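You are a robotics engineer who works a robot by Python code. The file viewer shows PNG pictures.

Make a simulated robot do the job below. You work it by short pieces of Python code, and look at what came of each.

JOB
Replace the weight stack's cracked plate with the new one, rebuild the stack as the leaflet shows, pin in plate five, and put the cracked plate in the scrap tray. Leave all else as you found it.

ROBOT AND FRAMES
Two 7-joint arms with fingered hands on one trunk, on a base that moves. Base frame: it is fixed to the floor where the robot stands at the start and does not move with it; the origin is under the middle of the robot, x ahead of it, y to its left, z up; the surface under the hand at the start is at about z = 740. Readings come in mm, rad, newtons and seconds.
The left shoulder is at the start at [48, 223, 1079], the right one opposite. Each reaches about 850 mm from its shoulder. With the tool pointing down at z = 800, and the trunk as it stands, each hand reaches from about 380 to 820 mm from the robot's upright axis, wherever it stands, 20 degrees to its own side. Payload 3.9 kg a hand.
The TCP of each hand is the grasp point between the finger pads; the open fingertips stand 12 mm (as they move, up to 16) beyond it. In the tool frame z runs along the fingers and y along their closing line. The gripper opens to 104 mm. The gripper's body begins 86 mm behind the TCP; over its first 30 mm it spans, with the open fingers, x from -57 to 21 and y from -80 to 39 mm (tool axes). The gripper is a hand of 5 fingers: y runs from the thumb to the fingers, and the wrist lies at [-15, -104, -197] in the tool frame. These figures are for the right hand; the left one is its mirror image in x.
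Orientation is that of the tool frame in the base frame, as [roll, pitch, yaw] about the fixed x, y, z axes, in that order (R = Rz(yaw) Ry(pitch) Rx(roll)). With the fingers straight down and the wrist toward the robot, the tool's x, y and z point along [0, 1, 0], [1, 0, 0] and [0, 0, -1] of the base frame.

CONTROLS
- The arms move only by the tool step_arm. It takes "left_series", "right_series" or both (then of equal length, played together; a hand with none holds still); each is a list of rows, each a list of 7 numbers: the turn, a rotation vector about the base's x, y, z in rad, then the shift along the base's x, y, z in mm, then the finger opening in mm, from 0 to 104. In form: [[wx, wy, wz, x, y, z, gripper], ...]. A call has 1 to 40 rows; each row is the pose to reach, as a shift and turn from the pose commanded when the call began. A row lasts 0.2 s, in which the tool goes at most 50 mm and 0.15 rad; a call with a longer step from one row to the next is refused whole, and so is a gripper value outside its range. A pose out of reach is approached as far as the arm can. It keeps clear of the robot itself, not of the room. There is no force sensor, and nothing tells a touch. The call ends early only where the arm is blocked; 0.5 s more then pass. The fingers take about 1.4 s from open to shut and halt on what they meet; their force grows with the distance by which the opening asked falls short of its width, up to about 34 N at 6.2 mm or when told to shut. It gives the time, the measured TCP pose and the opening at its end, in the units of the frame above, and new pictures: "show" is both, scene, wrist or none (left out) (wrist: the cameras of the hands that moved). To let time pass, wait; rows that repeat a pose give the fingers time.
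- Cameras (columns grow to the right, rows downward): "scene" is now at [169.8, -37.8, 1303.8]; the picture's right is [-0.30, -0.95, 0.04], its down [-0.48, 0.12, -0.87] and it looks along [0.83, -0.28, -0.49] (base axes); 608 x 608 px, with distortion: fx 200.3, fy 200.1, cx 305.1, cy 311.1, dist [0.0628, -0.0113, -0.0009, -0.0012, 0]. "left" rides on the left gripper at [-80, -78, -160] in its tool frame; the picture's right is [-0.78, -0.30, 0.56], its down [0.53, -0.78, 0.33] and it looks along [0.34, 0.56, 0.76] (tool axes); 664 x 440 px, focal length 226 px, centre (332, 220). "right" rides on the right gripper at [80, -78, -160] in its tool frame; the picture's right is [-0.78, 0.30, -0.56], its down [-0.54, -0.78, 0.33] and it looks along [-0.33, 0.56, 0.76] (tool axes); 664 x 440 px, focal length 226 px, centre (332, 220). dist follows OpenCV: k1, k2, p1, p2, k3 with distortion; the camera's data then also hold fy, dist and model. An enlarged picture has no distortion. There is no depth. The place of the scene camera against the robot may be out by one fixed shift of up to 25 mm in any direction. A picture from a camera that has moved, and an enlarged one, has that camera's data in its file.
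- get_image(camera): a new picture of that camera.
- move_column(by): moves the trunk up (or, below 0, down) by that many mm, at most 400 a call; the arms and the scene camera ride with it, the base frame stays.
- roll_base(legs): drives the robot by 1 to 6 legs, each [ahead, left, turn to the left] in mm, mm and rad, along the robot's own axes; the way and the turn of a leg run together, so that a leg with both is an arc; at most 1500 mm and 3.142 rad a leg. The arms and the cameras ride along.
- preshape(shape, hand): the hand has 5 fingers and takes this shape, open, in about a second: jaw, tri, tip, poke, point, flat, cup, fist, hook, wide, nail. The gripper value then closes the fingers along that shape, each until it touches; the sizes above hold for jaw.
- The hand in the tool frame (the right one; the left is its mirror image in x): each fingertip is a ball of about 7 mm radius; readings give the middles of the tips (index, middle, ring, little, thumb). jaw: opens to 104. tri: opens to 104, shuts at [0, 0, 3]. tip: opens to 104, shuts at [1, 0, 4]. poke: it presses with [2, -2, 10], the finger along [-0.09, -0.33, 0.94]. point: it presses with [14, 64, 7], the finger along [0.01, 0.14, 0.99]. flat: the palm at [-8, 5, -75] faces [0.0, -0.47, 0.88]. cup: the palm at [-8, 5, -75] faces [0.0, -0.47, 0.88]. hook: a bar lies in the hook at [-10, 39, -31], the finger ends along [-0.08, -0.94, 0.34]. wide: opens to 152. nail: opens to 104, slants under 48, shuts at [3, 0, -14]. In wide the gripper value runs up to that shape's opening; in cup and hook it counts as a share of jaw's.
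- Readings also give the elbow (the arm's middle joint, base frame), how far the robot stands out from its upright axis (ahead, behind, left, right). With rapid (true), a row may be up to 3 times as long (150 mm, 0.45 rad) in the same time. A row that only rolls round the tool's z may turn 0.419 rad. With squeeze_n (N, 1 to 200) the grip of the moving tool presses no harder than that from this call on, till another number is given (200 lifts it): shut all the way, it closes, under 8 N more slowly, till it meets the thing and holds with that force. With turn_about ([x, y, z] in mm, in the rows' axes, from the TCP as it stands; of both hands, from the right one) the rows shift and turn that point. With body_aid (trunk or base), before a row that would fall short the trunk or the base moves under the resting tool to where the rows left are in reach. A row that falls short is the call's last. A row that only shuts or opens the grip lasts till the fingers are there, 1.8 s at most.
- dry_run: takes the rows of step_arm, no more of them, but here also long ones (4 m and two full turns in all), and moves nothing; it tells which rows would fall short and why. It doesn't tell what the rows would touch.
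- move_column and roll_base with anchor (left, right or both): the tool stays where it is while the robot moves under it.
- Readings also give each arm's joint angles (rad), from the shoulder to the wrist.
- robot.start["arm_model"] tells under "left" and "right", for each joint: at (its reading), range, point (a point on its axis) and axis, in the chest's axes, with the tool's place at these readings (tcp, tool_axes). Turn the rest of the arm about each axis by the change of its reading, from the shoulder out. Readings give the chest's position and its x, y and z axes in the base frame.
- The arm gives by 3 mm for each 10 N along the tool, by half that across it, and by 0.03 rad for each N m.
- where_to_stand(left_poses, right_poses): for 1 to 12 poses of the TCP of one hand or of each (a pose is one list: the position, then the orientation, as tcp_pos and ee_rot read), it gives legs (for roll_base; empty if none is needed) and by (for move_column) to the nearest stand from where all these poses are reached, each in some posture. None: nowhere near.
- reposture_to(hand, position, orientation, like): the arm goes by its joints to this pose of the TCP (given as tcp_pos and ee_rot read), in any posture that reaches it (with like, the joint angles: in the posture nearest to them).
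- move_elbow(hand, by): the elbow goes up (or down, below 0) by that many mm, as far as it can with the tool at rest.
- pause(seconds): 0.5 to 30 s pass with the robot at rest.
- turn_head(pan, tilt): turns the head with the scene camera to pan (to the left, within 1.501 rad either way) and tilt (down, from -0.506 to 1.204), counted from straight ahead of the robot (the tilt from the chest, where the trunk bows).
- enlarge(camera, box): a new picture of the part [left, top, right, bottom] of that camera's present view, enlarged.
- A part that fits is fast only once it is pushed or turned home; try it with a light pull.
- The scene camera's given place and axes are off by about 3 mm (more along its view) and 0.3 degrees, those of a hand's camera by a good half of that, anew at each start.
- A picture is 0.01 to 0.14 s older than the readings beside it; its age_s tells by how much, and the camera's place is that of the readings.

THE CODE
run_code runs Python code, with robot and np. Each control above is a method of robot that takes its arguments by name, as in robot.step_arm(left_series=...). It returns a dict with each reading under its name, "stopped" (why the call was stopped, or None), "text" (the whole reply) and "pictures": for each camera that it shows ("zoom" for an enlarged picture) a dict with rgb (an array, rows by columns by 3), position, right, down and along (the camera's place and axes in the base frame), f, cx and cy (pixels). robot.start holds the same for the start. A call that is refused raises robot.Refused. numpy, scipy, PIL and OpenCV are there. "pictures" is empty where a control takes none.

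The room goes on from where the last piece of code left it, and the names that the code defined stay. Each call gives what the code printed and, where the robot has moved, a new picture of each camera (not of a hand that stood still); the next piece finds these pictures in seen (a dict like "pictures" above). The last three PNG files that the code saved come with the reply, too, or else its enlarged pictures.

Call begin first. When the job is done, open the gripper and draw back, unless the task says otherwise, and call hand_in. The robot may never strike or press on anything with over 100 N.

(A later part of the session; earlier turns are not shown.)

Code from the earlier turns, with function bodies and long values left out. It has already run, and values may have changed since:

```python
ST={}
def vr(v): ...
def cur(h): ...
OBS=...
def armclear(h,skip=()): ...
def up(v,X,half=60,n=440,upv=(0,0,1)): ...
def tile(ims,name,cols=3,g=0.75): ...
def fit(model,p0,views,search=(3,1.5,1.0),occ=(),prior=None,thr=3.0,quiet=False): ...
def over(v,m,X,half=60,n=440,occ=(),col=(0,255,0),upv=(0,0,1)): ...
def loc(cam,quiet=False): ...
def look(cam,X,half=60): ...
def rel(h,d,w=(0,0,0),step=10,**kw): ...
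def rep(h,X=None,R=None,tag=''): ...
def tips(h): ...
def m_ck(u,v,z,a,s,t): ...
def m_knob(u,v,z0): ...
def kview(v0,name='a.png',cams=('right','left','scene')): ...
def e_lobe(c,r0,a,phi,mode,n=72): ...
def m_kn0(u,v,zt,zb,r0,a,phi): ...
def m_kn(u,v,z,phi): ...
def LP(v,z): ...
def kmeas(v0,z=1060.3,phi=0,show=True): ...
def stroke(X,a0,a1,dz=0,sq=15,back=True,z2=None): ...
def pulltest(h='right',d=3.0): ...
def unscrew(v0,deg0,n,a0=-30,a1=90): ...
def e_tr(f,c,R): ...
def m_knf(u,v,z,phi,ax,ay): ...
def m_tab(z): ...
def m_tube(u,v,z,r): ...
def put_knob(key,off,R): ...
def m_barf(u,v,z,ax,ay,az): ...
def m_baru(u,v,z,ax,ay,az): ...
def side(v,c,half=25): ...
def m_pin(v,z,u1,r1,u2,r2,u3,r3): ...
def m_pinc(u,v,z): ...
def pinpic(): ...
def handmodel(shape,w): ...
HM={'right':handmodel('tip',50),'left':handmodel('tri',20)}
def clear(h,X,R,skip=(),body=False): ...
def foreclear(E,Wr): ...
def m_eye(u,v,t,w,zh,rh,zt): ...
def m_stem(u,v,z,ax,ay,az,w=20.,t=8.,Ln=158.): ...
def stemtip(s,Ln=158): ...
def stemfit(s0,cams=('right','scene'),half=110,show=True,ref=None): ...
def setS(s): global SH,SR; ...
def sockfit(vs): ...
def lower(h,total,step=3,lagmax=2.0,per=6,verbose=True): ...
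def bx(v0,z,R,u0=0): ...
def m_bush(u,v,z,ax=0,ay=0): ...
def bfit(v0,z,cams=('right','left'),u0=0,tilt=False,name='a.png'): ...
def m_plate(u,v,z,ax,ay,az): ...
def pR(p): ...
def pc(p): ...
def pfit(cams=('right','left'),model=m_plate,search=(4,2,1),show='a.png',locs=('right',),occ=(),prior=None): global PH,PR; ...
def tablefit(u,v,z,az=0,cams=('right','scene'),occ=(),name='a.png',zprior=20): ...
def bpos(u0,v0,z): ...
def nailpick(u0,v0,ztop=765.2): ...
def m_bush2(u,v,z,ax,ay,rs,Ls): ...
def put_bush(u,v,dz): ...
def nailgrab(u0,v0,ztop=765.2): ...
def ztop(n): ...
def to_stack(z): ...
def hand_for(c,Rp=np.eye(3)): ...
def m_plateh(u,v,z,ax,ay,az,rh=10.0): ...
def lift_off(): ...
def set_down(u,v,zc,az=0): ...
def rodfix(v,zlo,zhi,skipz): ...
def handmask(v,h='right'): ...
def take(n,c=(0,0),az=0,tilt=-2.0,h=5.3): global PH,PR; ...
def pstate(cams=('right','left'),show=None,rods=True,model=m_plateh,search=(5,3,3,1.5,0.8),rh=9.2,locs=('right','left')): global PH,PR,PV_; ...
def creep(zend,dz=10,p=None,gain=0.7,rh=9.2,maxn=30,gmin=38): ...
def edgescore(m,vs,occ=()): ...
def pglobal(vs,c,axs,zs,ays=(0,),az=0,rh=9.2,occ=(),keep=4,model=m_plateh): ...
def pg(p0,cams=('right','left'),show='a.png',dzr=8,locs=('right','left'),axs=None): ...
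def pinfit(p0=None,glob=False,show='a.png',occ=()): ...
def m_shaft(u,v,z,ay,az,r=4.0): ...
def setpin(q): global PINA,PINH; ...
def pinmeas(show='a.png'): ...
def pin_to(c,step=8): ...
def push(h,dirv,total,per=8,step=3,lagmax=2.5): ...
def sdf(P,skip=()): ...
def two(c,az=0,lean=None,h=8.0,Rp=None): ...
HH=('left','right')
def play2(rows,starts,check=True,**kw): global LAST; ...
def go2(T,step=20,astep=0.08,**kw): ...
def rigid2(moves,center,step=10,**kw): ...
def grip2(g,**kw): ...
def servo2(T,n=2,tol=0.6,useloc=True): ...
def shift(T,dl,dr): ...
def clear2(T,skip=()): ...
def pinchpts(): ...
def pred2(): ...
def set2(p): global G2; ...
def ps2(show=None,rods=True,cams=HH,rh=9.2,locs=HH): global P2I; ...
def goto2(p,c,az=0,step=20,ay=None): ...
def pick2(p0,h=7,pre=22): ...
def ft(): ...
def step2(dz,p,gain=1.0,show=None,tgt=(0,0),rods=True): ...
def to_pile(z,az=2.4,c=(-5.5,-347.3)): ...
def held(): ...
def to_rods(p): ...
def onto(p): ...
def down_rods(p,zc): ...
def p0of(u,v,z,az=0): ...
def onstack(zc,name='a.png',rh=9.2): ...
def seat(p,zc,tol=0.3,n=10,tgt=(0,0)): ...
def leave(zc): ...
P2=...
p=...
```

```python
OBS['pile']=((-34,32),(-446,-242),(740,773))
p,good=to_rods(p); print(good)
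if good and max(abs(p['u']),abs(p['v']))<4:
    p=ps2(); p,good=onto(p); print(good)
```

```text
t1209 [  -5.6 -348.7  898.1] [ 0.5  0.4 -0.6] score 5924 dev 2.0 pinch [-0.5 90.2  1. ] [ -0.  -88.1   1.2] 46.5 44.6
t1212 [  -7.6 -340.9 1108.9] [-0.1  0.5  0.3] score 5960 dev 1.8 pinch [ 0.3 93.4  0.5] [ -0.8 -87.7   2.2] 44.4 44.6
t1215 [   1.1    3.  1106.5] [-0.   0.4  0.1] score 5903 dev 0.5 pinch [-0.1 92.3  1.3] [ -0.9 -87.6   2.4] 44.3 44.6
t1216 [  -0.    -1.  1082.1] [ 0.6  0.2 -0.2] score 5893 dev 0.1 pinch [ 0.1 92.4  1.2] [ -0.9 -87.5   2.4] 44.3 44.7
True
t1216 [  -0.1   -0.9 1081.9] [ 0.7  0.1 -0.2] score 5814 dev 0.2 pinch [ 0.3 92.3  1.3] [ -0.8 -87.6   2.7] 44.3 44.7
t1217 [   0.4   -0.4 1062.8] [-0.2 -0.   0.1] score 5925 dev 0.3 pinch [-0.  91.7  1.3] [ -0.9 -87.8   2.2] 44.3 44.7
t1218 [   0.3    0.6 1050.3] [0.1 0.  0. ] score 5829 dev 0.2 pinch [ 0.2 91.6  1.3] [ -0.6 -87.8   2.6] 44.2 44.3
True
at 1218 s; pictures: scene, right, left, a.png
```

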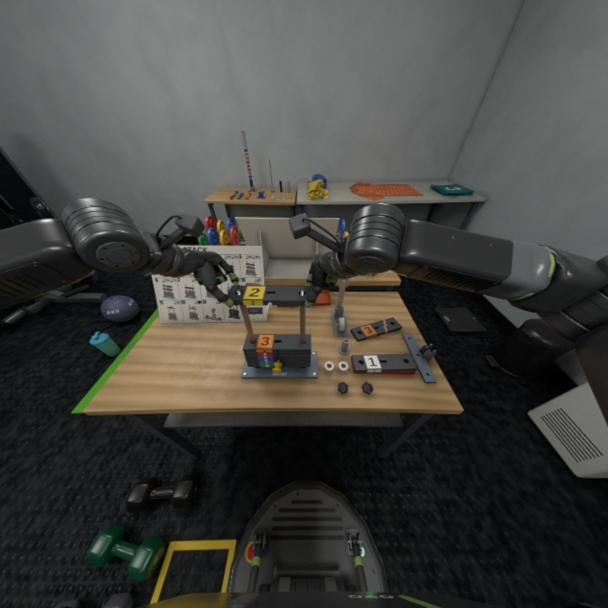

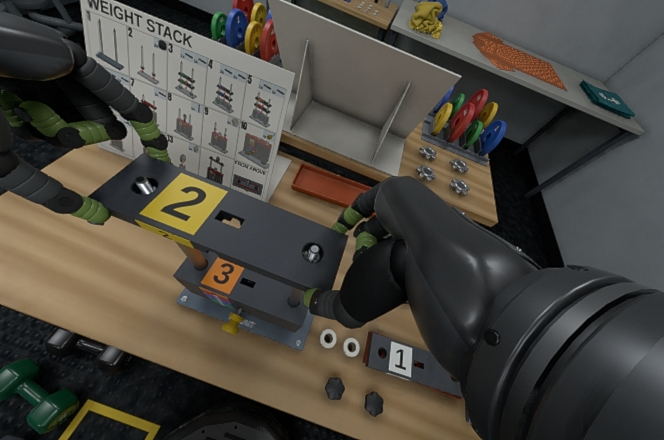

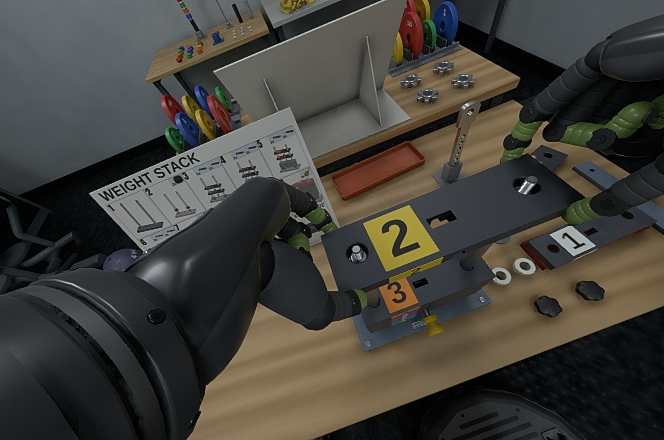

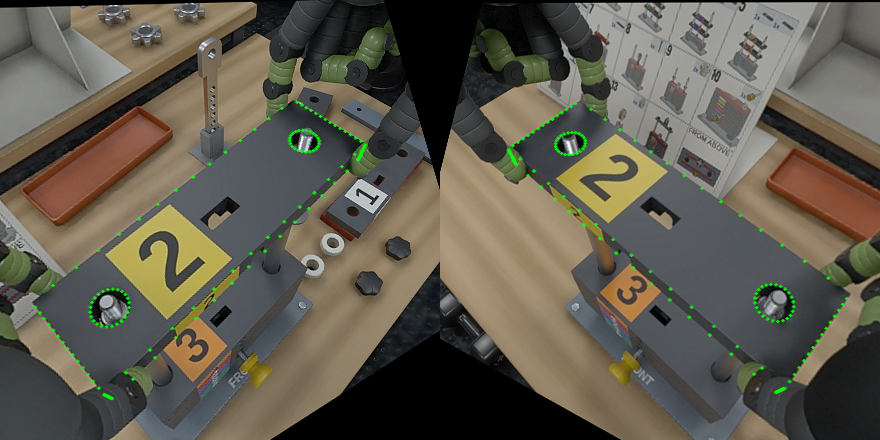

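```python
p,good=down_rods(p,881.1); print(good)
if good:
    p,good=seat(p,881.1,tgt=(0.05,-0.1)); print(good)
    if good:
        print(grip2(76)); P=onstack(881.1)
```

```text
t1220 [  -0.1   -0.1 1024.4] [ 0.2 -0.3  0.5] score 4901 dev 0.3 pinch [-0.1 91.9  1.7] [ -0.8 -87.5   2.3] 44.2 44.3
t1222 [  -0.3   -0.5 1000.7] [-0.2 -0.1  0. ] score 4478 dev 0.6 pinch [-0.2 91.2  2. ] [ -0.5 -88.1   2.1] 44.2 44.7
t1223 [ -0.3  -0.6 976.1] [-0.  -0.2 -0.3] score 4583 dev 0.2 pinch [-0.2 90.9  2.1] [ -0.3 -88.2   2.1] 44.2 44.7
t1224 [  0.   -0.5 950.3] [-0.1 -0.3  0.4] score 4256 dev 0.2 pinch [-0.1 91.2  2.1] [ -0.3 -88.    2.1] 44.2 44.7
t1225 [ -0.3  -0.6 925.7] [ 0.1 -0.1 -0.3] score 4199 dev 0.2 pinch [-0.  91.4  1.8] [ -0.2 -88.    2.6] 44.3 44.7
t1226 [ -0.5  -0.7 900.5] [-0.  -0.  -0.1] score 4385 dev 0.4 pinch [ 0.1 91.6  1.8] [ -0.5 -87.4   2.7] 44.3 44.7
t1228 [ -0.4  -0.4 885.1] [ 0.5 -0.3  0.1] score 4451 dev 0.2 pinch [ 0.1 91.4  1.6] [ -0.4 -87.6   2.7] 44.3 44.4
True
t1228 [  0.1  -0.4 881.6] [-0.2 -0.2  0.1] score 4310 dev 0.2 pinch [ 0.1 91.5  2. ] [ -0.5 -87.5   2.8] 44.3 44.6
t1229 [  0.2  -0.2 880.8] [ 0.  -0.4  0.3] score 4350 dev 0.2 pinch [ 0.4 91.4  1.6] [ -0.6 -87.5   3. ] 44.3 44.6
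True
(None, 78.5, 74.6)
on stack {'u': 0.22, 'v': -0.28, 'z': 880.86, 'ax': -0.02, 'ay': -0.3, 'az': 0.25}
at 1230 s; pictures: scene, right, left, a.png
```

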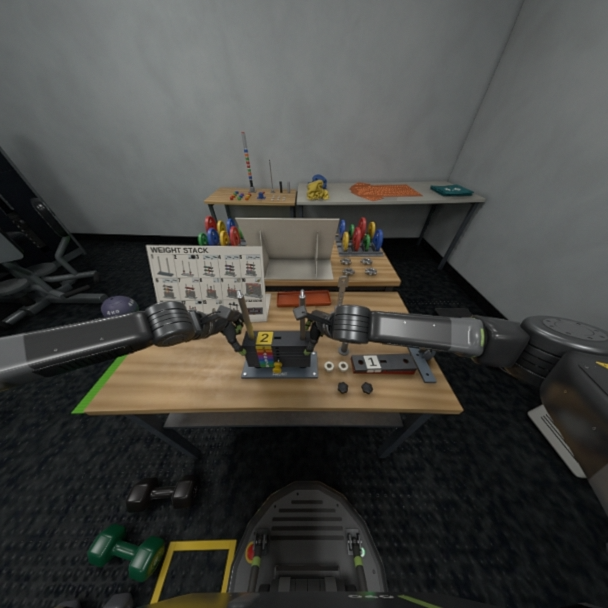

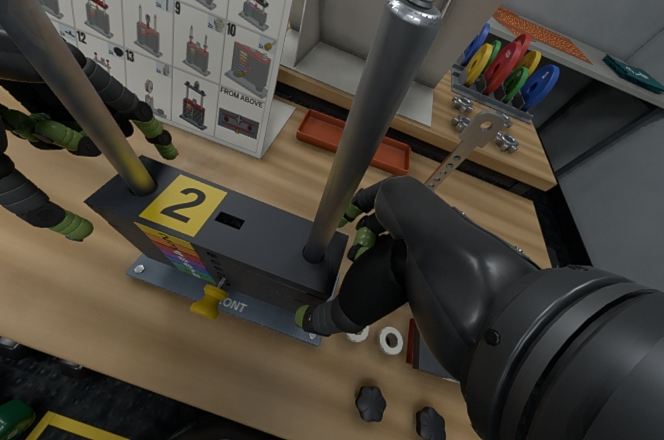

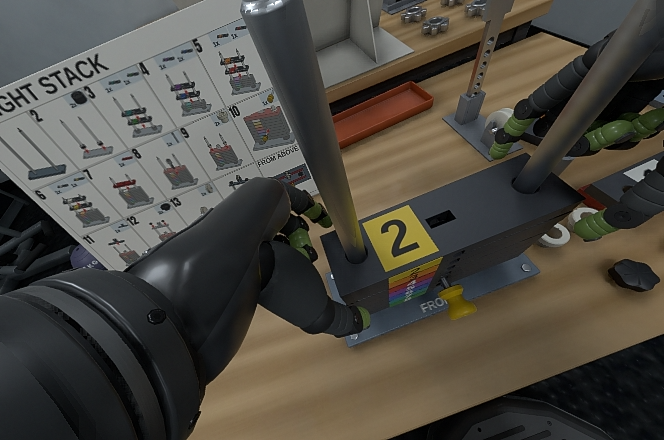

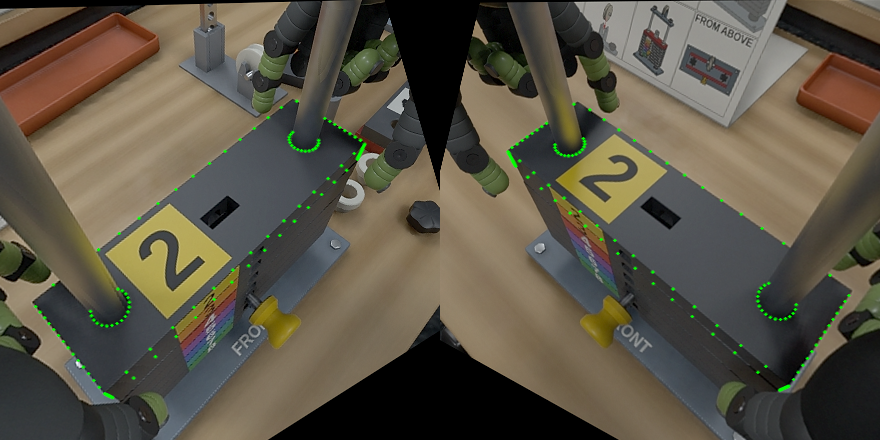

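```python
OBS['stack']=((-29,29),(-100,100),(740,889))
if leave(881.1):
    P1=to_pile(764.6,2.7,(-1.5,-344))
    for g in (68,72):
        for h in HH: HM[h]=handmodel('tip',g)
        for du,dv in((0,0),(-6,0),(-10,3),(-16,4)):
            for lean in (22,18):
                T=two(pc(P1)+[du,dv,0],P1['az'],h=8,lean=lean); print(g,du,dv,lean,{h:clear(h,*T[h],skip=('pile','table')) for h in HH})
    print(np.array(ST['right_fingertips']))
    vs=[look(k,(41,-500,780),50) for k in('right','left','scene')]
    tile([up(v,(41,-500,780),50,400) for v in vs],'b.png',3)
```

```text
{'left': (42, 'rodL', (0, -43, 4)), 'right': (42, 'rodR', (0, -43, 4))}
1115 {'left': (53, 'rodR', (0, 43, 4)), 'right': (70, 'rodR', (0, -43, 4))} True [(196, 'rodL'), (437, 'table')]
960 {'left': (80, 'rodR', (-38, -15, -105)), 'right': (167, 'forkP', (0, 43, 4))} True [(87, 'rodR'), (310, 'forkP')]
809.6 {'left': (19, 'tube', (0, 46, -3)), 'right': (29, 'pile', (0, -43, 4))} True [(59, 'rodR'), (174, 'forkP')]
{'u': -2.94, 'v': -343.1, 'z': 764.39, 'ax': -0.15, 'ay': 0.89, 'az': 3.15}
68 0 0 22 {'left': (5, 'tube', (3, 49, -33)), 'right': (-5, 'forkP', (-48, 22, -53))}
68 0 0 18 {'left': (7, 'tube', (3, 49, -33)), 'right': (-1, 'forkP', (-48, 22, -53))}
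68 -6 0 22 {'left': (10, 'tube', (3, 49, -33)), 'right': (-3, 'forkP', (-48, 22, -53))}
68 -6 0 18 {'left': (11, 'tube', (3, 49, -33)), 'right': (1, 'forkP', (-48, 22, -53))}
68 -10 3 22 {'left': (10, 'kL', (0, -41, 4)), 'right': (0, 'forkP', (-48, 22, -53))}
68 -10 3 18 {'left': (10, 'kL', (0, -41, 4)), 'right': (3, 'forkP', (-48, 22, -53))}
68 -16 4 22 {'left': (6, 'kL', (0, -41, 4)), 'right': (6, 'forkP', (-48, 22, -53))}
68 -16 4 18 {'left': (6, 'kL', (0, -41, 4)), 'right': (8, 'forkP', (-48, 22, -53))}
72 0 0 22 {'left': (3, 'tube', (3, 51, -33)), 'right': (-5, 'forkP', (-48, 22, -53))}
72 0 0 18 {'left': (5, 'tube', (3, 51, -33)), 'right': (-1, 'forkP', (-48, 22, -53))}
72 -6 0 22 {'left': (8, 'tube', (3, 51, -33)), 'right': (-3, 'forkP', (-48, 22, -53))}
72 -6 0 18 {'left': (9, 'tube', (3, 51, -33)), 'right': (1, 'forkP', (-48, 22, -53))}
72 -10 3 22 {'left': (8, 'kL', (0, -43, 4)), 'right': (0, 'forkP', (-48, 22, -53))}
72 -10 3 18 {'left': (8, 'kL', (0, -43, 4)), 'right': (3, 'forkP', (-48, 22, -53))}
72 -16 4 22 {'left': (5, 'kL', (0, -43, 4)), 'right': (6, 'forkP', (-48, 22, -53))}
72 -16 4 18 {'left': (5, 'kL', (0, -43, 4)), 'right': (8, 'forkP', (-48, 22, -53))}
[[  0.3  45.7   4. ]
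 [ -8.5  -4.3 -46.8]
 [-24.7  -6.9 -54.7]
 [-36.9  -8.4 -61.8]
 [ -0.5 -46.1   3.3]]
at 1242 s; pictures: scene, right, left, a.png, b.png
```

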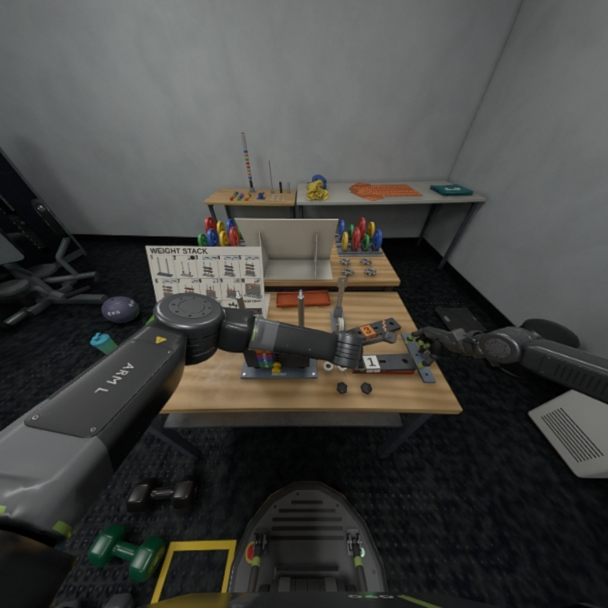

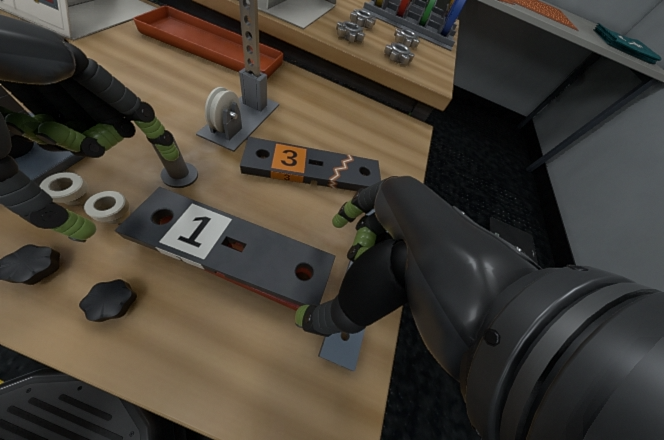

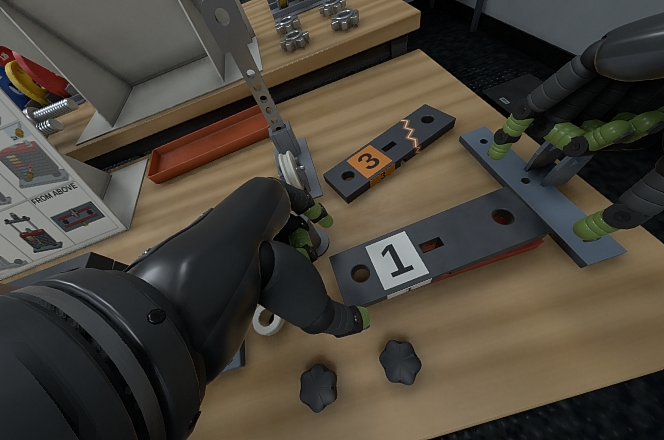

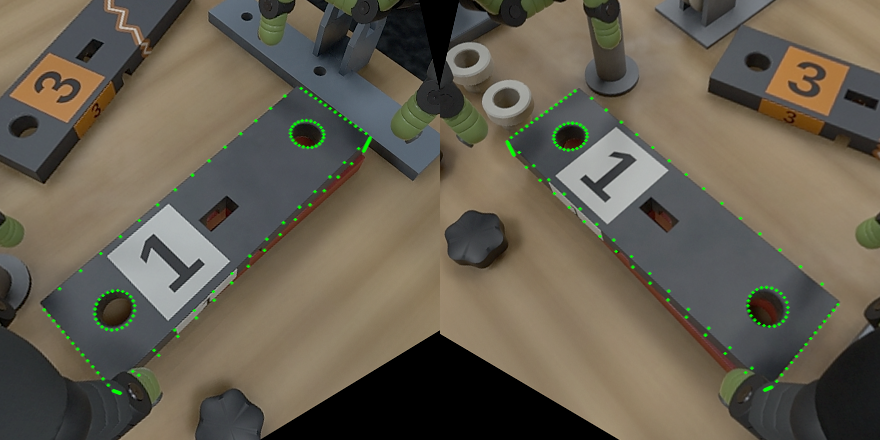

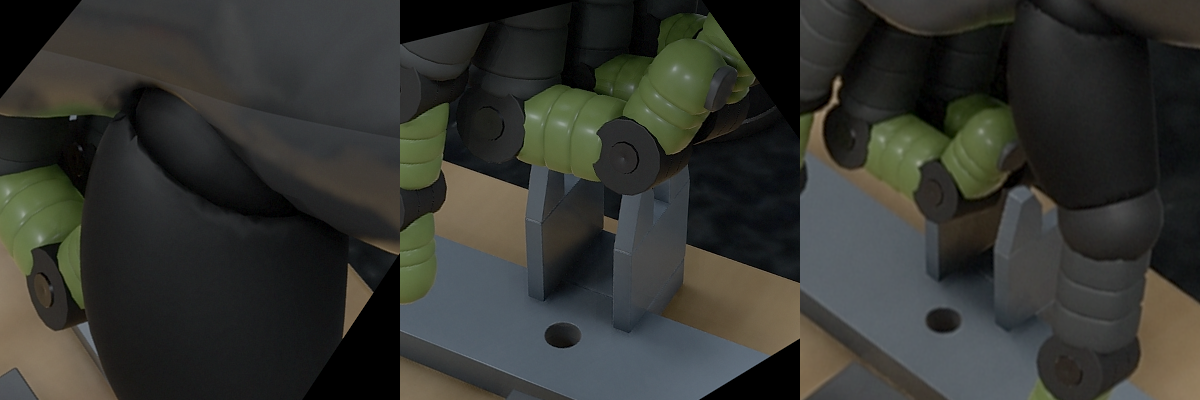

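```python
print(grip2(69))
for h in HH: HM[h]=handmodel('tip',69)
P1['ay']=0;P1['ax']=0;P1['z']=764.6
Ta={'left':two(pc(P1),P1['az'],h=7.5,lean=20)['left'],'right':two(pc(P1),P1['az'],h=7.5,lean=8)['right']}
print({h:clear(h,*Ta[h],skip=('pile','table')) for h in HH})
up20=np.array([0,0,22.])
ok=go2(shift(Ta,up20,up20),step=12); servo2(shift(Ta,up20,up20),n=1,tol=0.9)
vs=[look(k,pc(P1),125) for k in HH]
P=fit(m_plateh,P1,vs,search=(3,2,1.2,0.8),quiet=True); print(P)
ok=go2(shift(Ta,up20*.3,up20*.3),step=8)
ims=[]
for k,X in(('right',(45,-240,785)),('left',(30,-480,790)),('scene',(30,-480,790))):
    v=look(k,X,55); ims.append(up(v,X,55,420))
tile(ims,'a.png',3)
```

```text
(None, 70.9, 72.1)
{'left': (5, 'tube', (3, 50, -33)), 'right': (10, 'forkP', (-48, 22, -53))}
servo2 {'left': array([-1.8,  0.4, -0.2]), 'right': array([ 0.2, -0.5, -0.6])} {'left': array([0.4, 0.2, 0. ]), 'right': array([ 0.3, -0. ,  0.3])}
{'u': -3.3341058122278704, 'v': -343.96656107378783, 'z': 764.5877086424397, 'ax': 0.4070990540220377, 'ay': 0.23990604285071068, 'az': 2.799741932091029}
at 1246 s; pictures: scene, right, left, a.png
```

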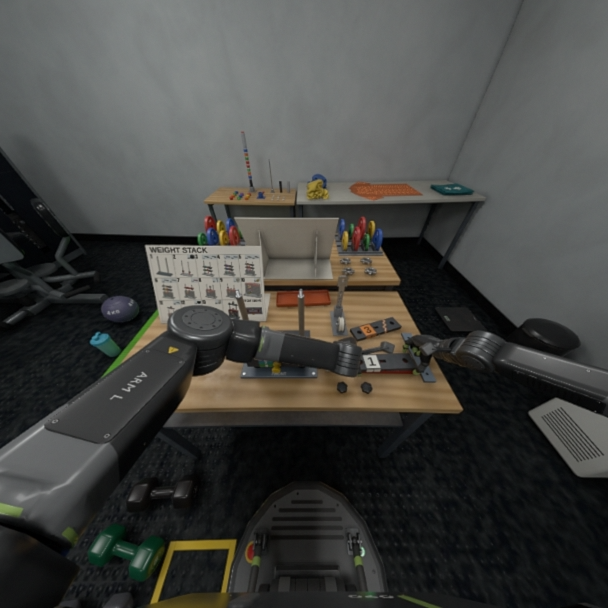

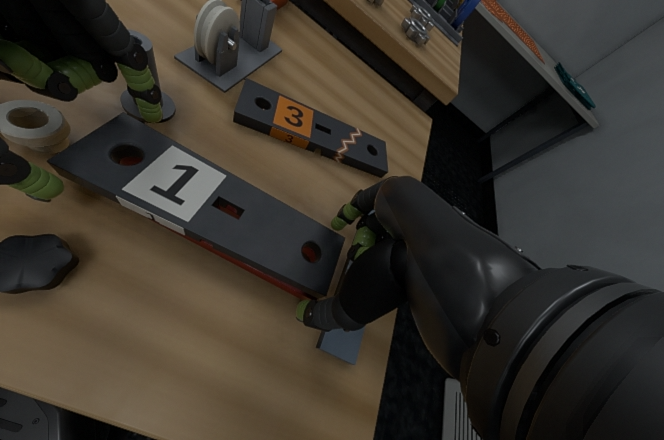

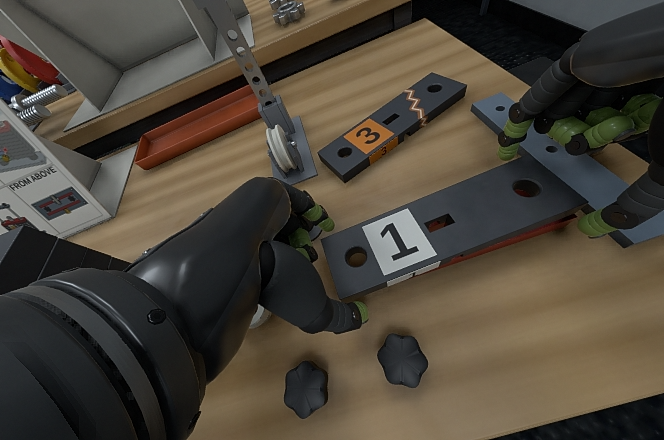

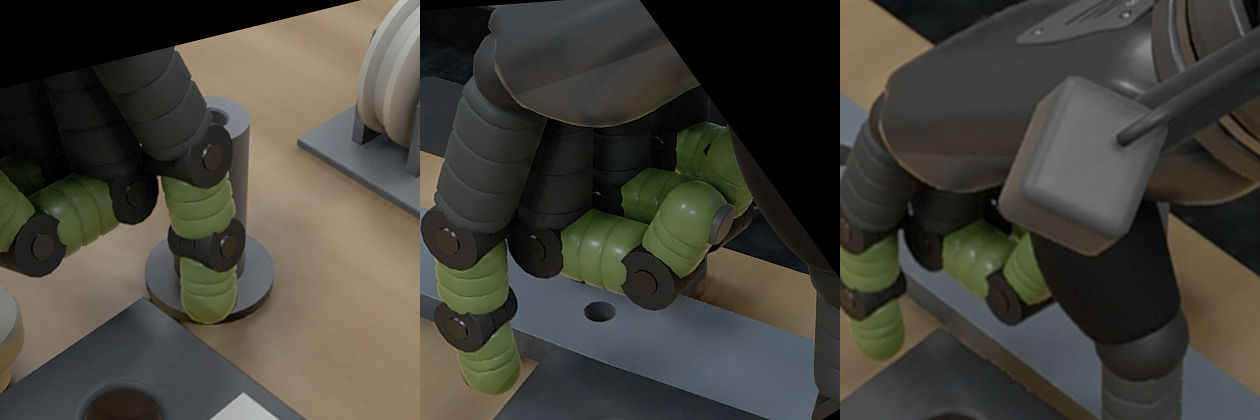

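```python
P1.update(u=-3.2,v=-343.7,az=2.9)
Ta={'left':two(pc(P1),P1['az'],h=7.5,lean=20)['left'],'right':two(pc(P1),P1['az'],h=7.5,lean=8)['right']}
ok=go2(Ta,step=4); servo2(Ta,n=2,tol=0.7); print([armclear(h) for h in HH])
print(grip2(0,squeeze_n=28))
for h in HH: loc(h,True)
set2(P1); p=ps2(rods=False); ft()
ok=rigid2([((0,0,25),(0,0,0))],pc(p),step=5); p=ps2(show='a.png',rods=False); ft()
```

```text
servo2 {'left': array([-0.3, -0.4, -1.3]), 'right': array([ 0.7, -0.5,  0.8])} {'left': array([-0.1, -0.2,  0.2]), 'right': array([0. , 0.1, 0.1])}
[(66, 'rodR'), (147, 'pile')]
(None, 46.2, 46.6)
t1250 [  -2.2 -343.2  764.2] [0.1 0.1 2.9] score 6047 dev 0.9 pinch [-1.8 87.7 -0.1] [ -0.7 -89.1  -0. ] 46.2 46.6
   tips [[[1.7, 35.3, 4.3], [0.6, -31.0, 2.5]], [[-0.1, 35.2, 3.9], [0.2, -30.1, 3.4]]]
t1252 [  -2.4 -344.   787.6] [-0.2 -0.2  3.1] score 5229 dev 0.8 pinch [-0.1 87.8 -0.6] [ -1.4 -87.7   1.1] 45.2 45.0
   tips [[[2.6, 33.9, 3.7], [1.6, -32.1, 3.3]], [[-1.6, 34.6, 3.8], [-1.0, -30.6, 3.1]]]
at 1252 s; pictures: scene, right, left, a.png
```

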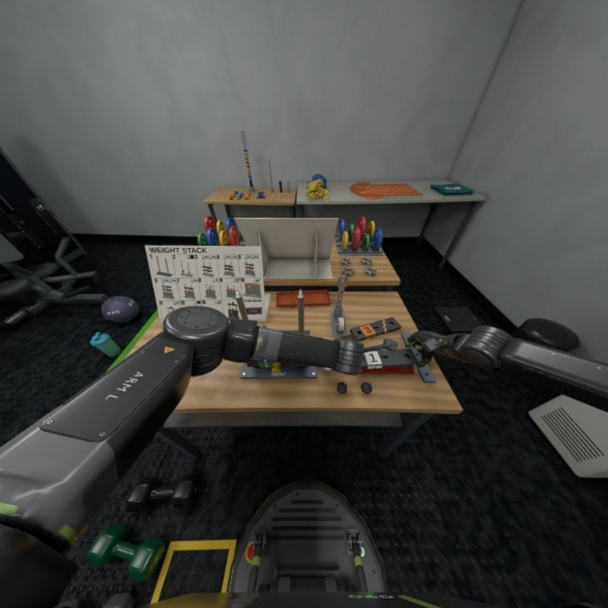

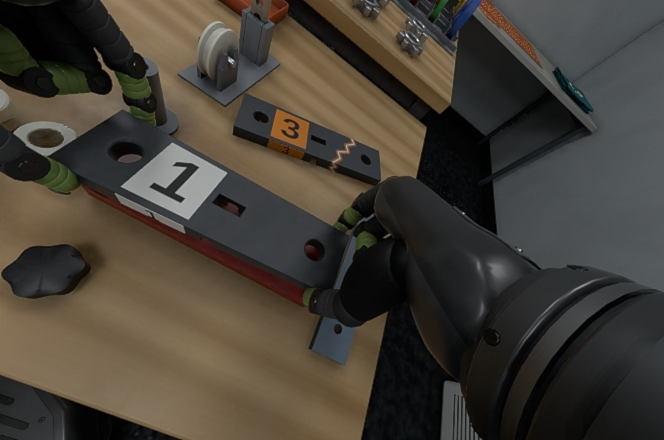

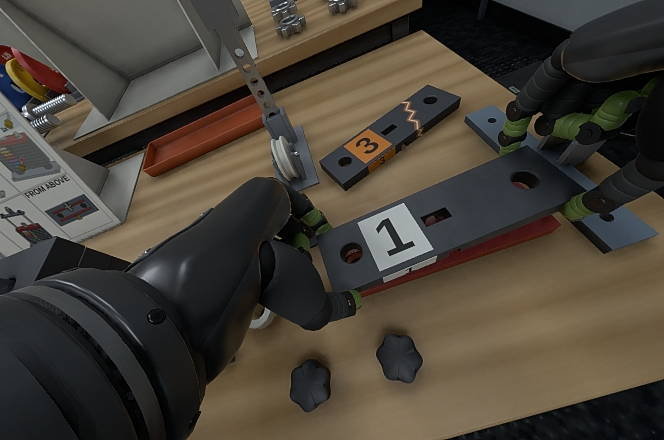

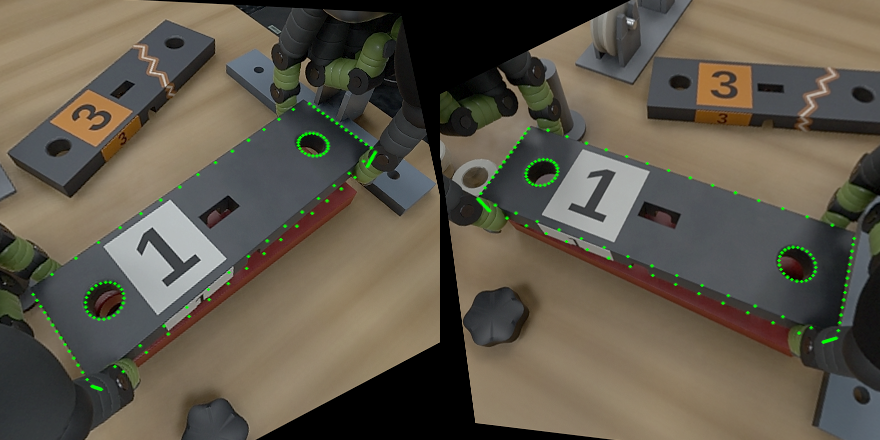

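```python
S={h:cur(h) for h in HH}; rows=[]
ax=pR(p)[:,0]
for i in range(1,8):
    row={}
    for h,a in(('left',-2),('right',14)):
        X,R=S[h]; c=X+3.6*R[:,2]; Q=vr(ax*np.radians(a)*i/7); row[h]=(c+Q@(X-c),Q@R)
    rows.append(row)
ok=play2(rows,S); p=ps2(show='a.png',rods=False); ft()
for h in HH: rep(h)
for h in HH: HM[h]=handmodel('tip',45)
T=two((0,0,950),0); print({h:clear(h,*T[h]) for h in HH})
```

```text
t1254 [  -1.2 -346.   788.4] [-0.1 -0.7  1.9] score 5978 dev 2.5 pinch [-2.  92.9 -0.3] [ -1.  -87.9   0.3] 48.1 44.3
   tips [[[-6.9, 34.1, 4.9], [-2.8, -30.6, 2.6]], [[-2.2, 33.7, 3.2], [-0.7, -32.2, 2.9]]]
 left at [  -6.5 -251.9  791.3]  rot [-21.98, -0.7, 4.2] grip 48.1
 right at [   0.8 -435.2  792.1]  rot [22.01, 0.75, 2.65] grip 44.3
{'left': (17, 'rodL', (0, -30, 4)), 'right': (17, 'rodR', (0, -30, 4))}
at 1254 s; pictures: scene, right, left, a.png
```

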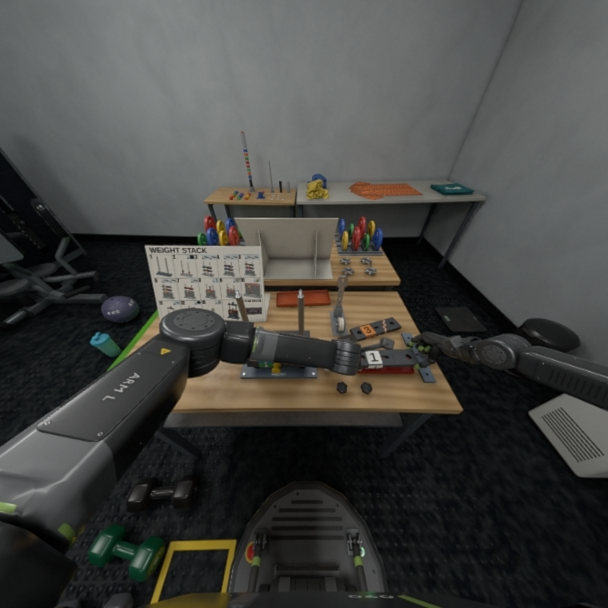

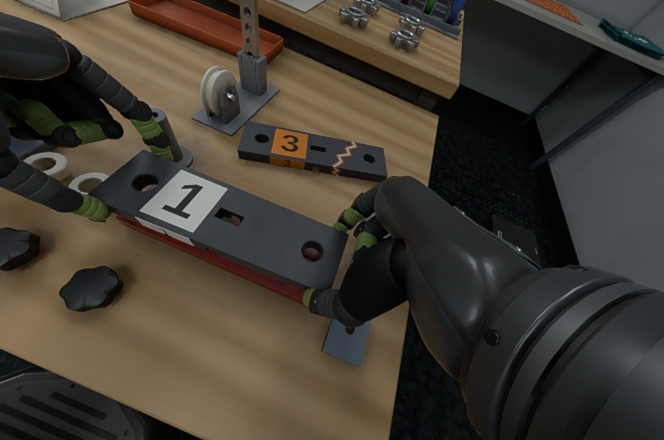

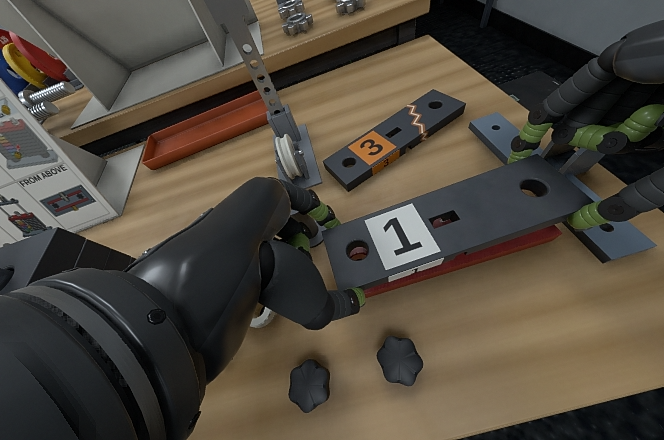

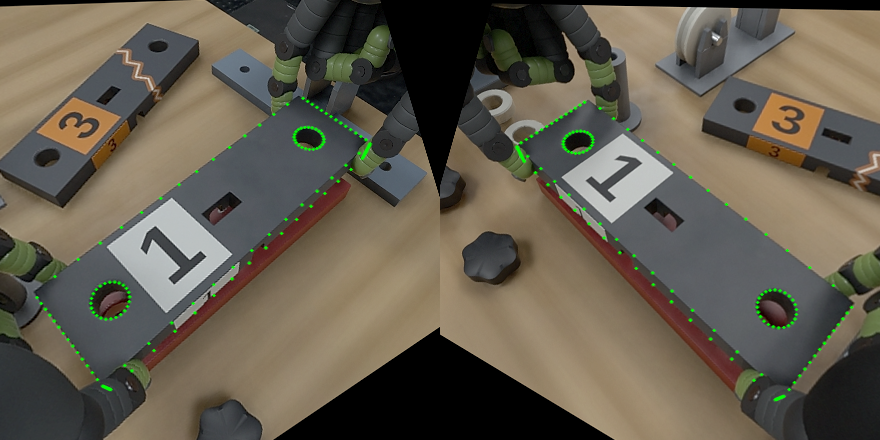

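```python
rel('left',(0.5,-3,0),step=1.5); p=ps2(show='a.png',rods=False); ft()
```

```text
t1254 [  -1.1 -347.6  788.5] [-0.1 -0.6  2. ] score 5695 dev 0.7 pinch [-2.1 91.5 -1.7] [ -0.6 -87.5   0.2] 48.2 44.3
   tips [[[-6.9, 34.1, 4.9], [-2.6, -30.7, 3.4]], [[-2.2, 33.7, 3.2], [-2.8, -32.5, 3.7]]]
at 1254 s; pictures: scene, a.png
```

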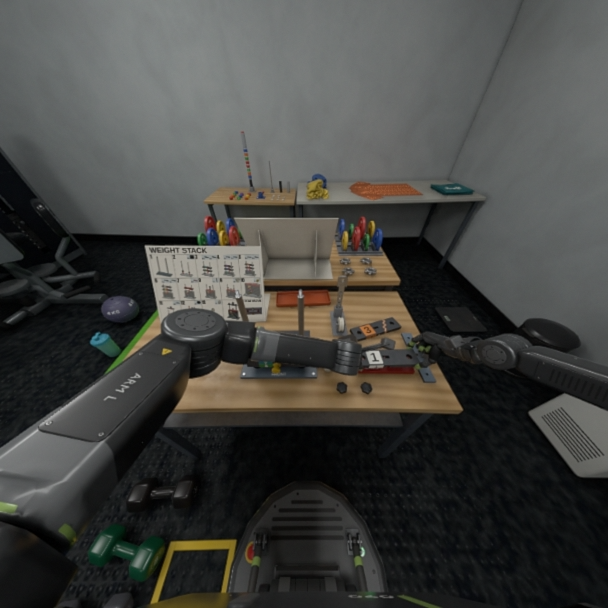

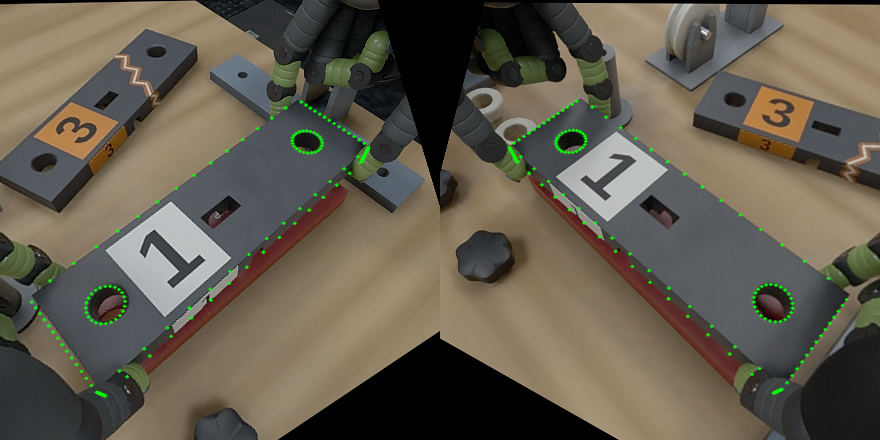

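```python
OBS['pile']=((-34,32),(-446,-242),(740,757))
p,good=to_rods(p); print(good); ft()
if good and max(abs(p['u']),abs(p['v']))<4:
    p=ps2(); p,good=onto(p); print(good); ft()
```

```text
t1256 [  -7.3 -349.1  898.4] [-0.1 -0.2  1.1] score 5937 dev 1.6 pinch [-2.2 94.  -0.5] [ -0.3 -86.7   0.5] 48.0 44.4
t1259 [  -5.3 -339.  1107.2] [-0.3  0.1  0.7] score 6076 dev 2.0 pinch [-1.7 90.3  0.6] [ -1.3 -86.9   1.2] 45.2 44.5
t1262 [  -0.1    7.3 1111.2] [ 0.1 -0.3 -0.7] score 6043 dev 1.8 pinch [-1.2 87.5  1.7] [ -2.  -87.7   1. ] 44.0 45.0
t1264 [   0.3   -1.6 1079.6] [-0.   0.4 -0.2] score 6093 dev 0.3 pinch [-1.1 87.4  1.7] [ -1.7 -88.2   0.8] 44.0 44.9
True
   tips [[[2.3, 34.5, 4.1], [0.5, -32.3, 2.8]], [[-1.8, 34.7, 3.6], [-0.5, -31.5, 3.3]]]
t1264 [   0.3   -1.6 1079.6] [ 0.   0.4 -0.1] score 6069 dev 0.1 pinch [-1.1 87.3  1.7] [ -1.7 -88.3   0.9] 44.0 44.9
t1264 [   0.7   -1.2 1064. ] [ 0.7  0.2 -0.8] score 6048 dev 1.5 pinch [-1.6 90.2  0.8] [ -1.6 -88.2   0.5] 46.2 44.9
t1265 [  -0.2   -0.4 1061.6] [-0.2  0.2  0.1] score 6025 dev 0.5 pinch [-1.8 90.7  0.8] [ -1.6 -87.7   1. ] 46.2 44.9
t1266 [  -0.1    0.7 1049.7] [-0.2  0.2  0.6] score 5921 dev 1.7 pinch [-1.6 87.6  2. ] [ -1.4 -87.9   1.1] 44.5 44.9
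True
   tips [[[2.4, 33.7, 3.9], [1.2, -31.7, 3.7]], [[-1.0, 34.8, 3.2], [-0.5, -31.5, 3.3]]]
at 1266 s; pictures: scene, right, left, a.png
```

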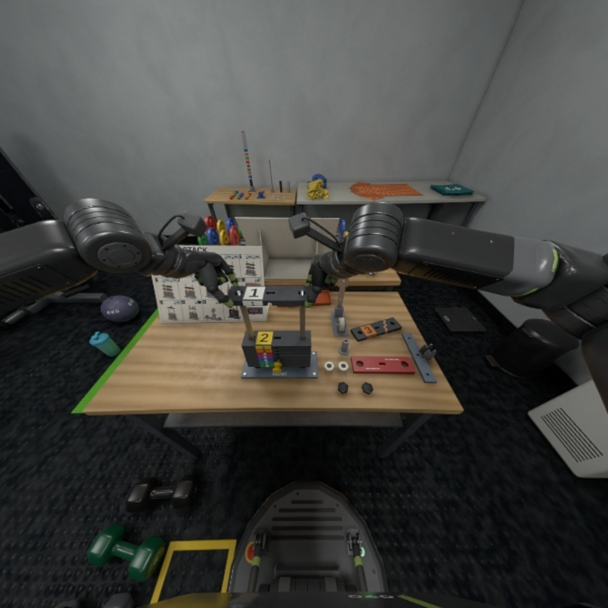

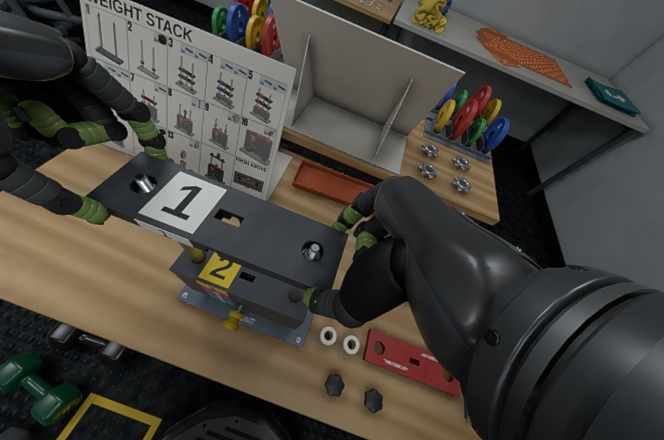

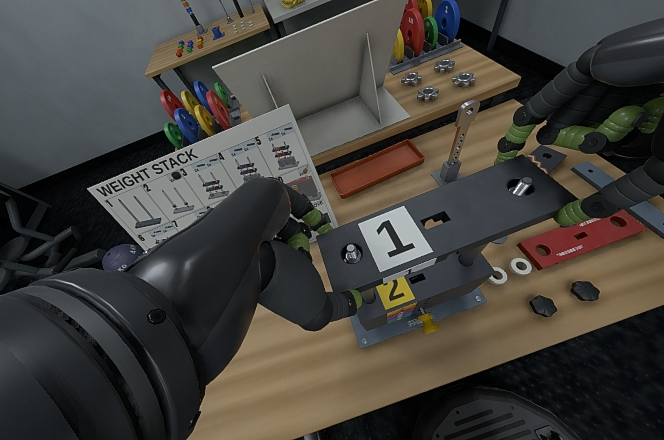

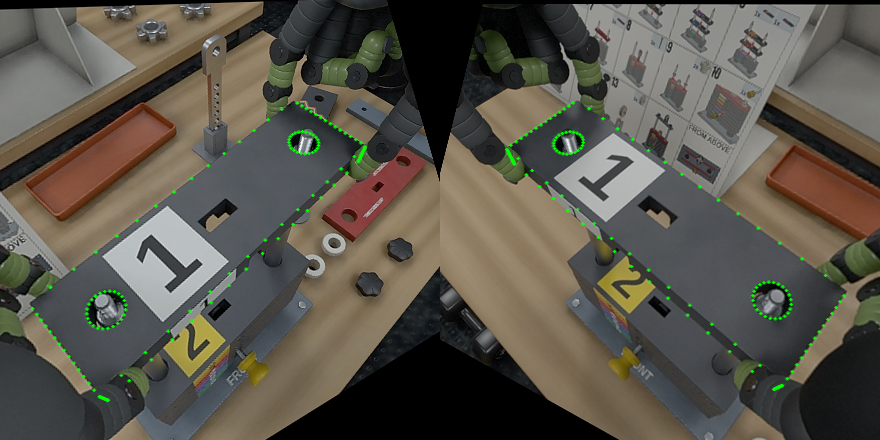

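```python
p,good=down_rods(p,897.1); print(good)
if good:
    p,good=seat(p,897.0,tgt=(0.1,-0.1)); print(good)
    if good:
        print(grip2(76)); P=onstack(897.1)
```

```text
t1268 [  -0.5    0.7 1024.3] [-0.4  0.6 -0.1] score 4503 dev 0.2 pinch [-1.9 87.7  2.1] [ -1.2 -88.5   0.9] 44.5 45.2
t1269 [  -0.    -0.5 1000.1] [ 0.3  0.2 -0.4] score 4576 dev 0.8 pinch [-1.8 89.3  1.8] [ -1.2 -88.6   1. ] 45.7 45.1
t1271 [ -0.6  -0.5 974. ] [0.  0.2 0. ] score 4554 dev 0.2 pinch [-1.9 89.3  2. ] [ -1.3 -88.1   1. ] 45.7 45.1
t1272 [  0.4  -0.4 950. ] [0.5 0.2 0.2] score 4281 dev 0.2 pinch [-2.  89.2  2.1] [ -1.4 -87.6   1.2] 45.7 45.1
t1274 [ -0.3  -0.5 925. ] [-0.4  0.5  0.2] score 4292 dev 0.2 pinch [-1.7 89.3  2.1] [ -1.3 -87.7   1.3] 45.7 45.1
t1275 [  0.2  -0.5 900.6] [ 0.9  0.3 -0.3] score 4072 dev 0.1 pinch [-1.5 89.2  2.1] [ -1.4 -87.8   1.3] 45.7 45.0
True
t1276 [  0.4  -0.6 897.2] [-0.1  0.4  0.2] score 4303 dev 0.2 pinch [-1.8 89.5  2.2] [ -1.4 -87.7   1.5] 45.7 45.2
t1277 [ -0.1  -0.4 898.1] [-0.1  0.5  0.2] score 4244 dev 0.2 pinch [-1.6 89.5  2.2] [ -1.4 -87.3   1.5] 45.7 45.2
t1277 [  0.5  -0.3 897.1] [-0.1  0.4  0.2] score 4304 dev 0.3 pinch [-1.7 89.9  2.1] [ -1.5 -87.1   1.6] 45.7 45.2
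t1278 [ -0.2  -0.2 897.4] [-0.1  0.6 -0. ] score 4294 dev 0.1 pinch [-1.7 89.9  1.8] [ -1.4 -87.1   1.8] 45.7 45.2
t1278 [ -0.3  -0.2 897.4] [-0.1  0.6  0. ] score 4320 dev 0.1 pinch [-1.7 89.8  1.9] [ -1.5 -87.1   1.7] 45.6 45.2
t1279 [  0.1  -0.1 897.3] [-0.1  0.6  0. ] score 4181 dev 0.1 pinch [-1.4 89.9  1.9] [ -1.6 -87.2   1.7] 45.7 45.2
True
(None, 76.7, 76.0)
on stack {'u': 0.32, 'v': 0.02, 'z': 897.0, 'ax': -0.21, 'ay': -0.05, 'az': -0.04}
at 1281 s; pictures: scene, right, left, a.png
```

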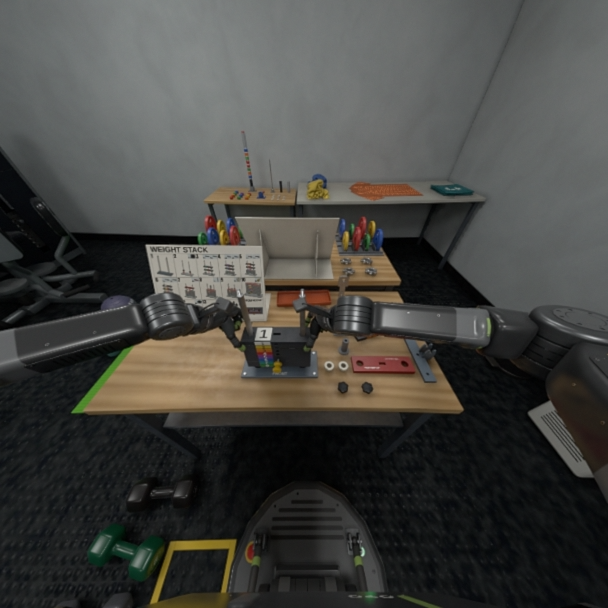

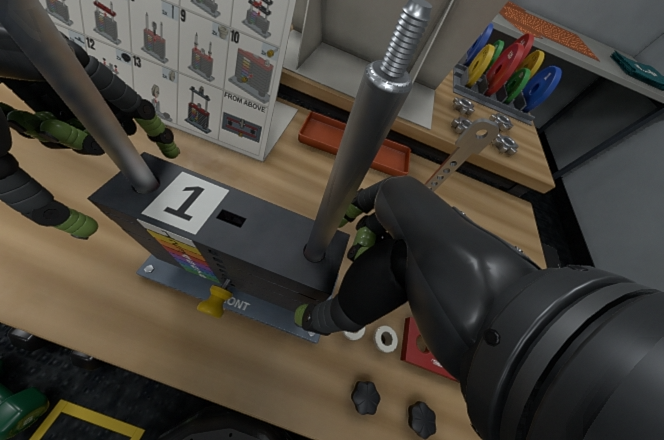

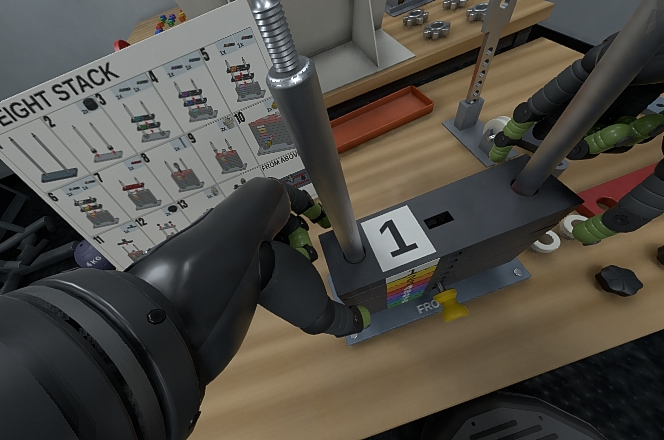

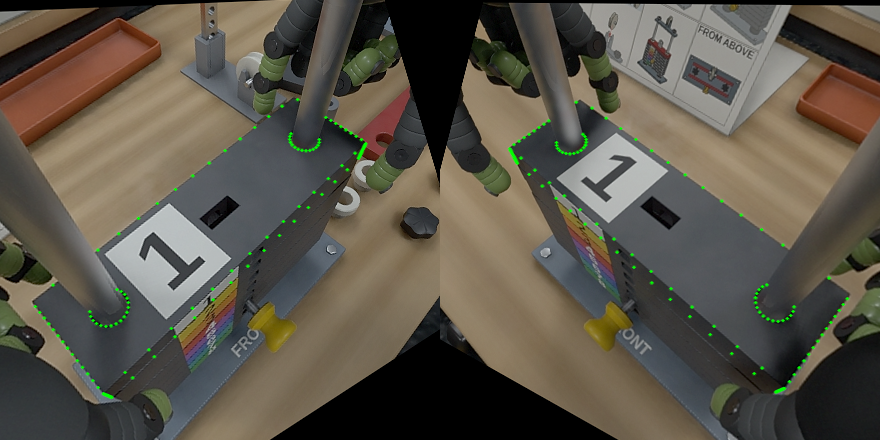

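```python
OBS['stack']=((-29,29),(-100,100),(740,905))
for h in HH: HM[h]=handmodel('tip',69)
for lean in (22,18,12,6,0,-4):
    T=two((-1,-344,748.5),0.6,h=9.5,lean=lean); print(lean,{h:clear(h,*T[h],skip=('pile','table')) for h in HH})
for h in HH: HM[h]=handmodel('tip',76)
if leave(897.1):
    for zz in (1115,960,812):
        T=two((-1,-344,zz),0.6); cl=clear2(T); ok=go2(T,step=30); ac=[armclear(h) for h in HH]; print(zz,cl,ok,ac)
        if not ok or min(a[0] for a in ac)<45: break
    for h in HH: loc(h,True)
    vs=[look(k,(-1,-344,748.5),125) for k in HH]
    PT=fit(lambda **k:m_plateh(**k,rh=11),p0of(-1,-344,748.5,0.6),vs,search=(3,2,1.2,0.8),quiet=True); print({k:round(v,2) for k,v in PT.items()})
    tile([over(v,m_plateh(**PT,rh=11),pc(PT),125,440) for v in vs],'a.png',2)
```

```text
22 {'left': (2, 'tube', (5, 46, -46)), 'right': (-6, 'forkP', (-48, 22, -53))}
18 {'left': (4, 'tube', (5, 46, -46)), 'right': (-6, 'forkP', (-48, 22, -53))}
12 {'left': (8, 'tube', (3, 50, -33)), 'right': (-6, 'forkP', (-48, 22, -53))}
6 {'left': (11, 'tube', (3, 50, -33)), 'right': (-2, 'forkP', (-48, 22, -53))}
0 {'left': (12, 'tube', (-30, 30, -42)), 'right': (5, 'forkP', (-48, 22, -53))}
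-4 {'left': (12, 'tube', (-30, 30, -42)), 'right': (10, 'forkP', (-48, 22, -53))}
{'left': (43, 'rodL', (0, -45, 4)), 'right': (44, 'rodR', (0, 45, 4))}
1115 {'left': (55, 'rodR', (0, 45, 4)), 'right': (71, 'rodR', (0, -45, 4))} True [(189, 'rodL'), (438, 'table')]
960 {'left': (78, 'rodR', (-38, -15, -105)), 'right': (167, 'forkP', (0, 45, 4))} True [(79, 'rodR'), (313, 'forkP')]
812 {'left': (18, 'tube', (0, 45, 4)), 'right': (40, 'forkP', (-30, 30, -42))} True [(55, 'rodR'), (181, 'forkP')]
{'u': -0.83, 'v': -344.25, 'z': 748.63, 'ax': 1.06, 'ay': -0.38, 'az': 0.54}
at 1292 s; pictures: scene, right, left, a.png
```

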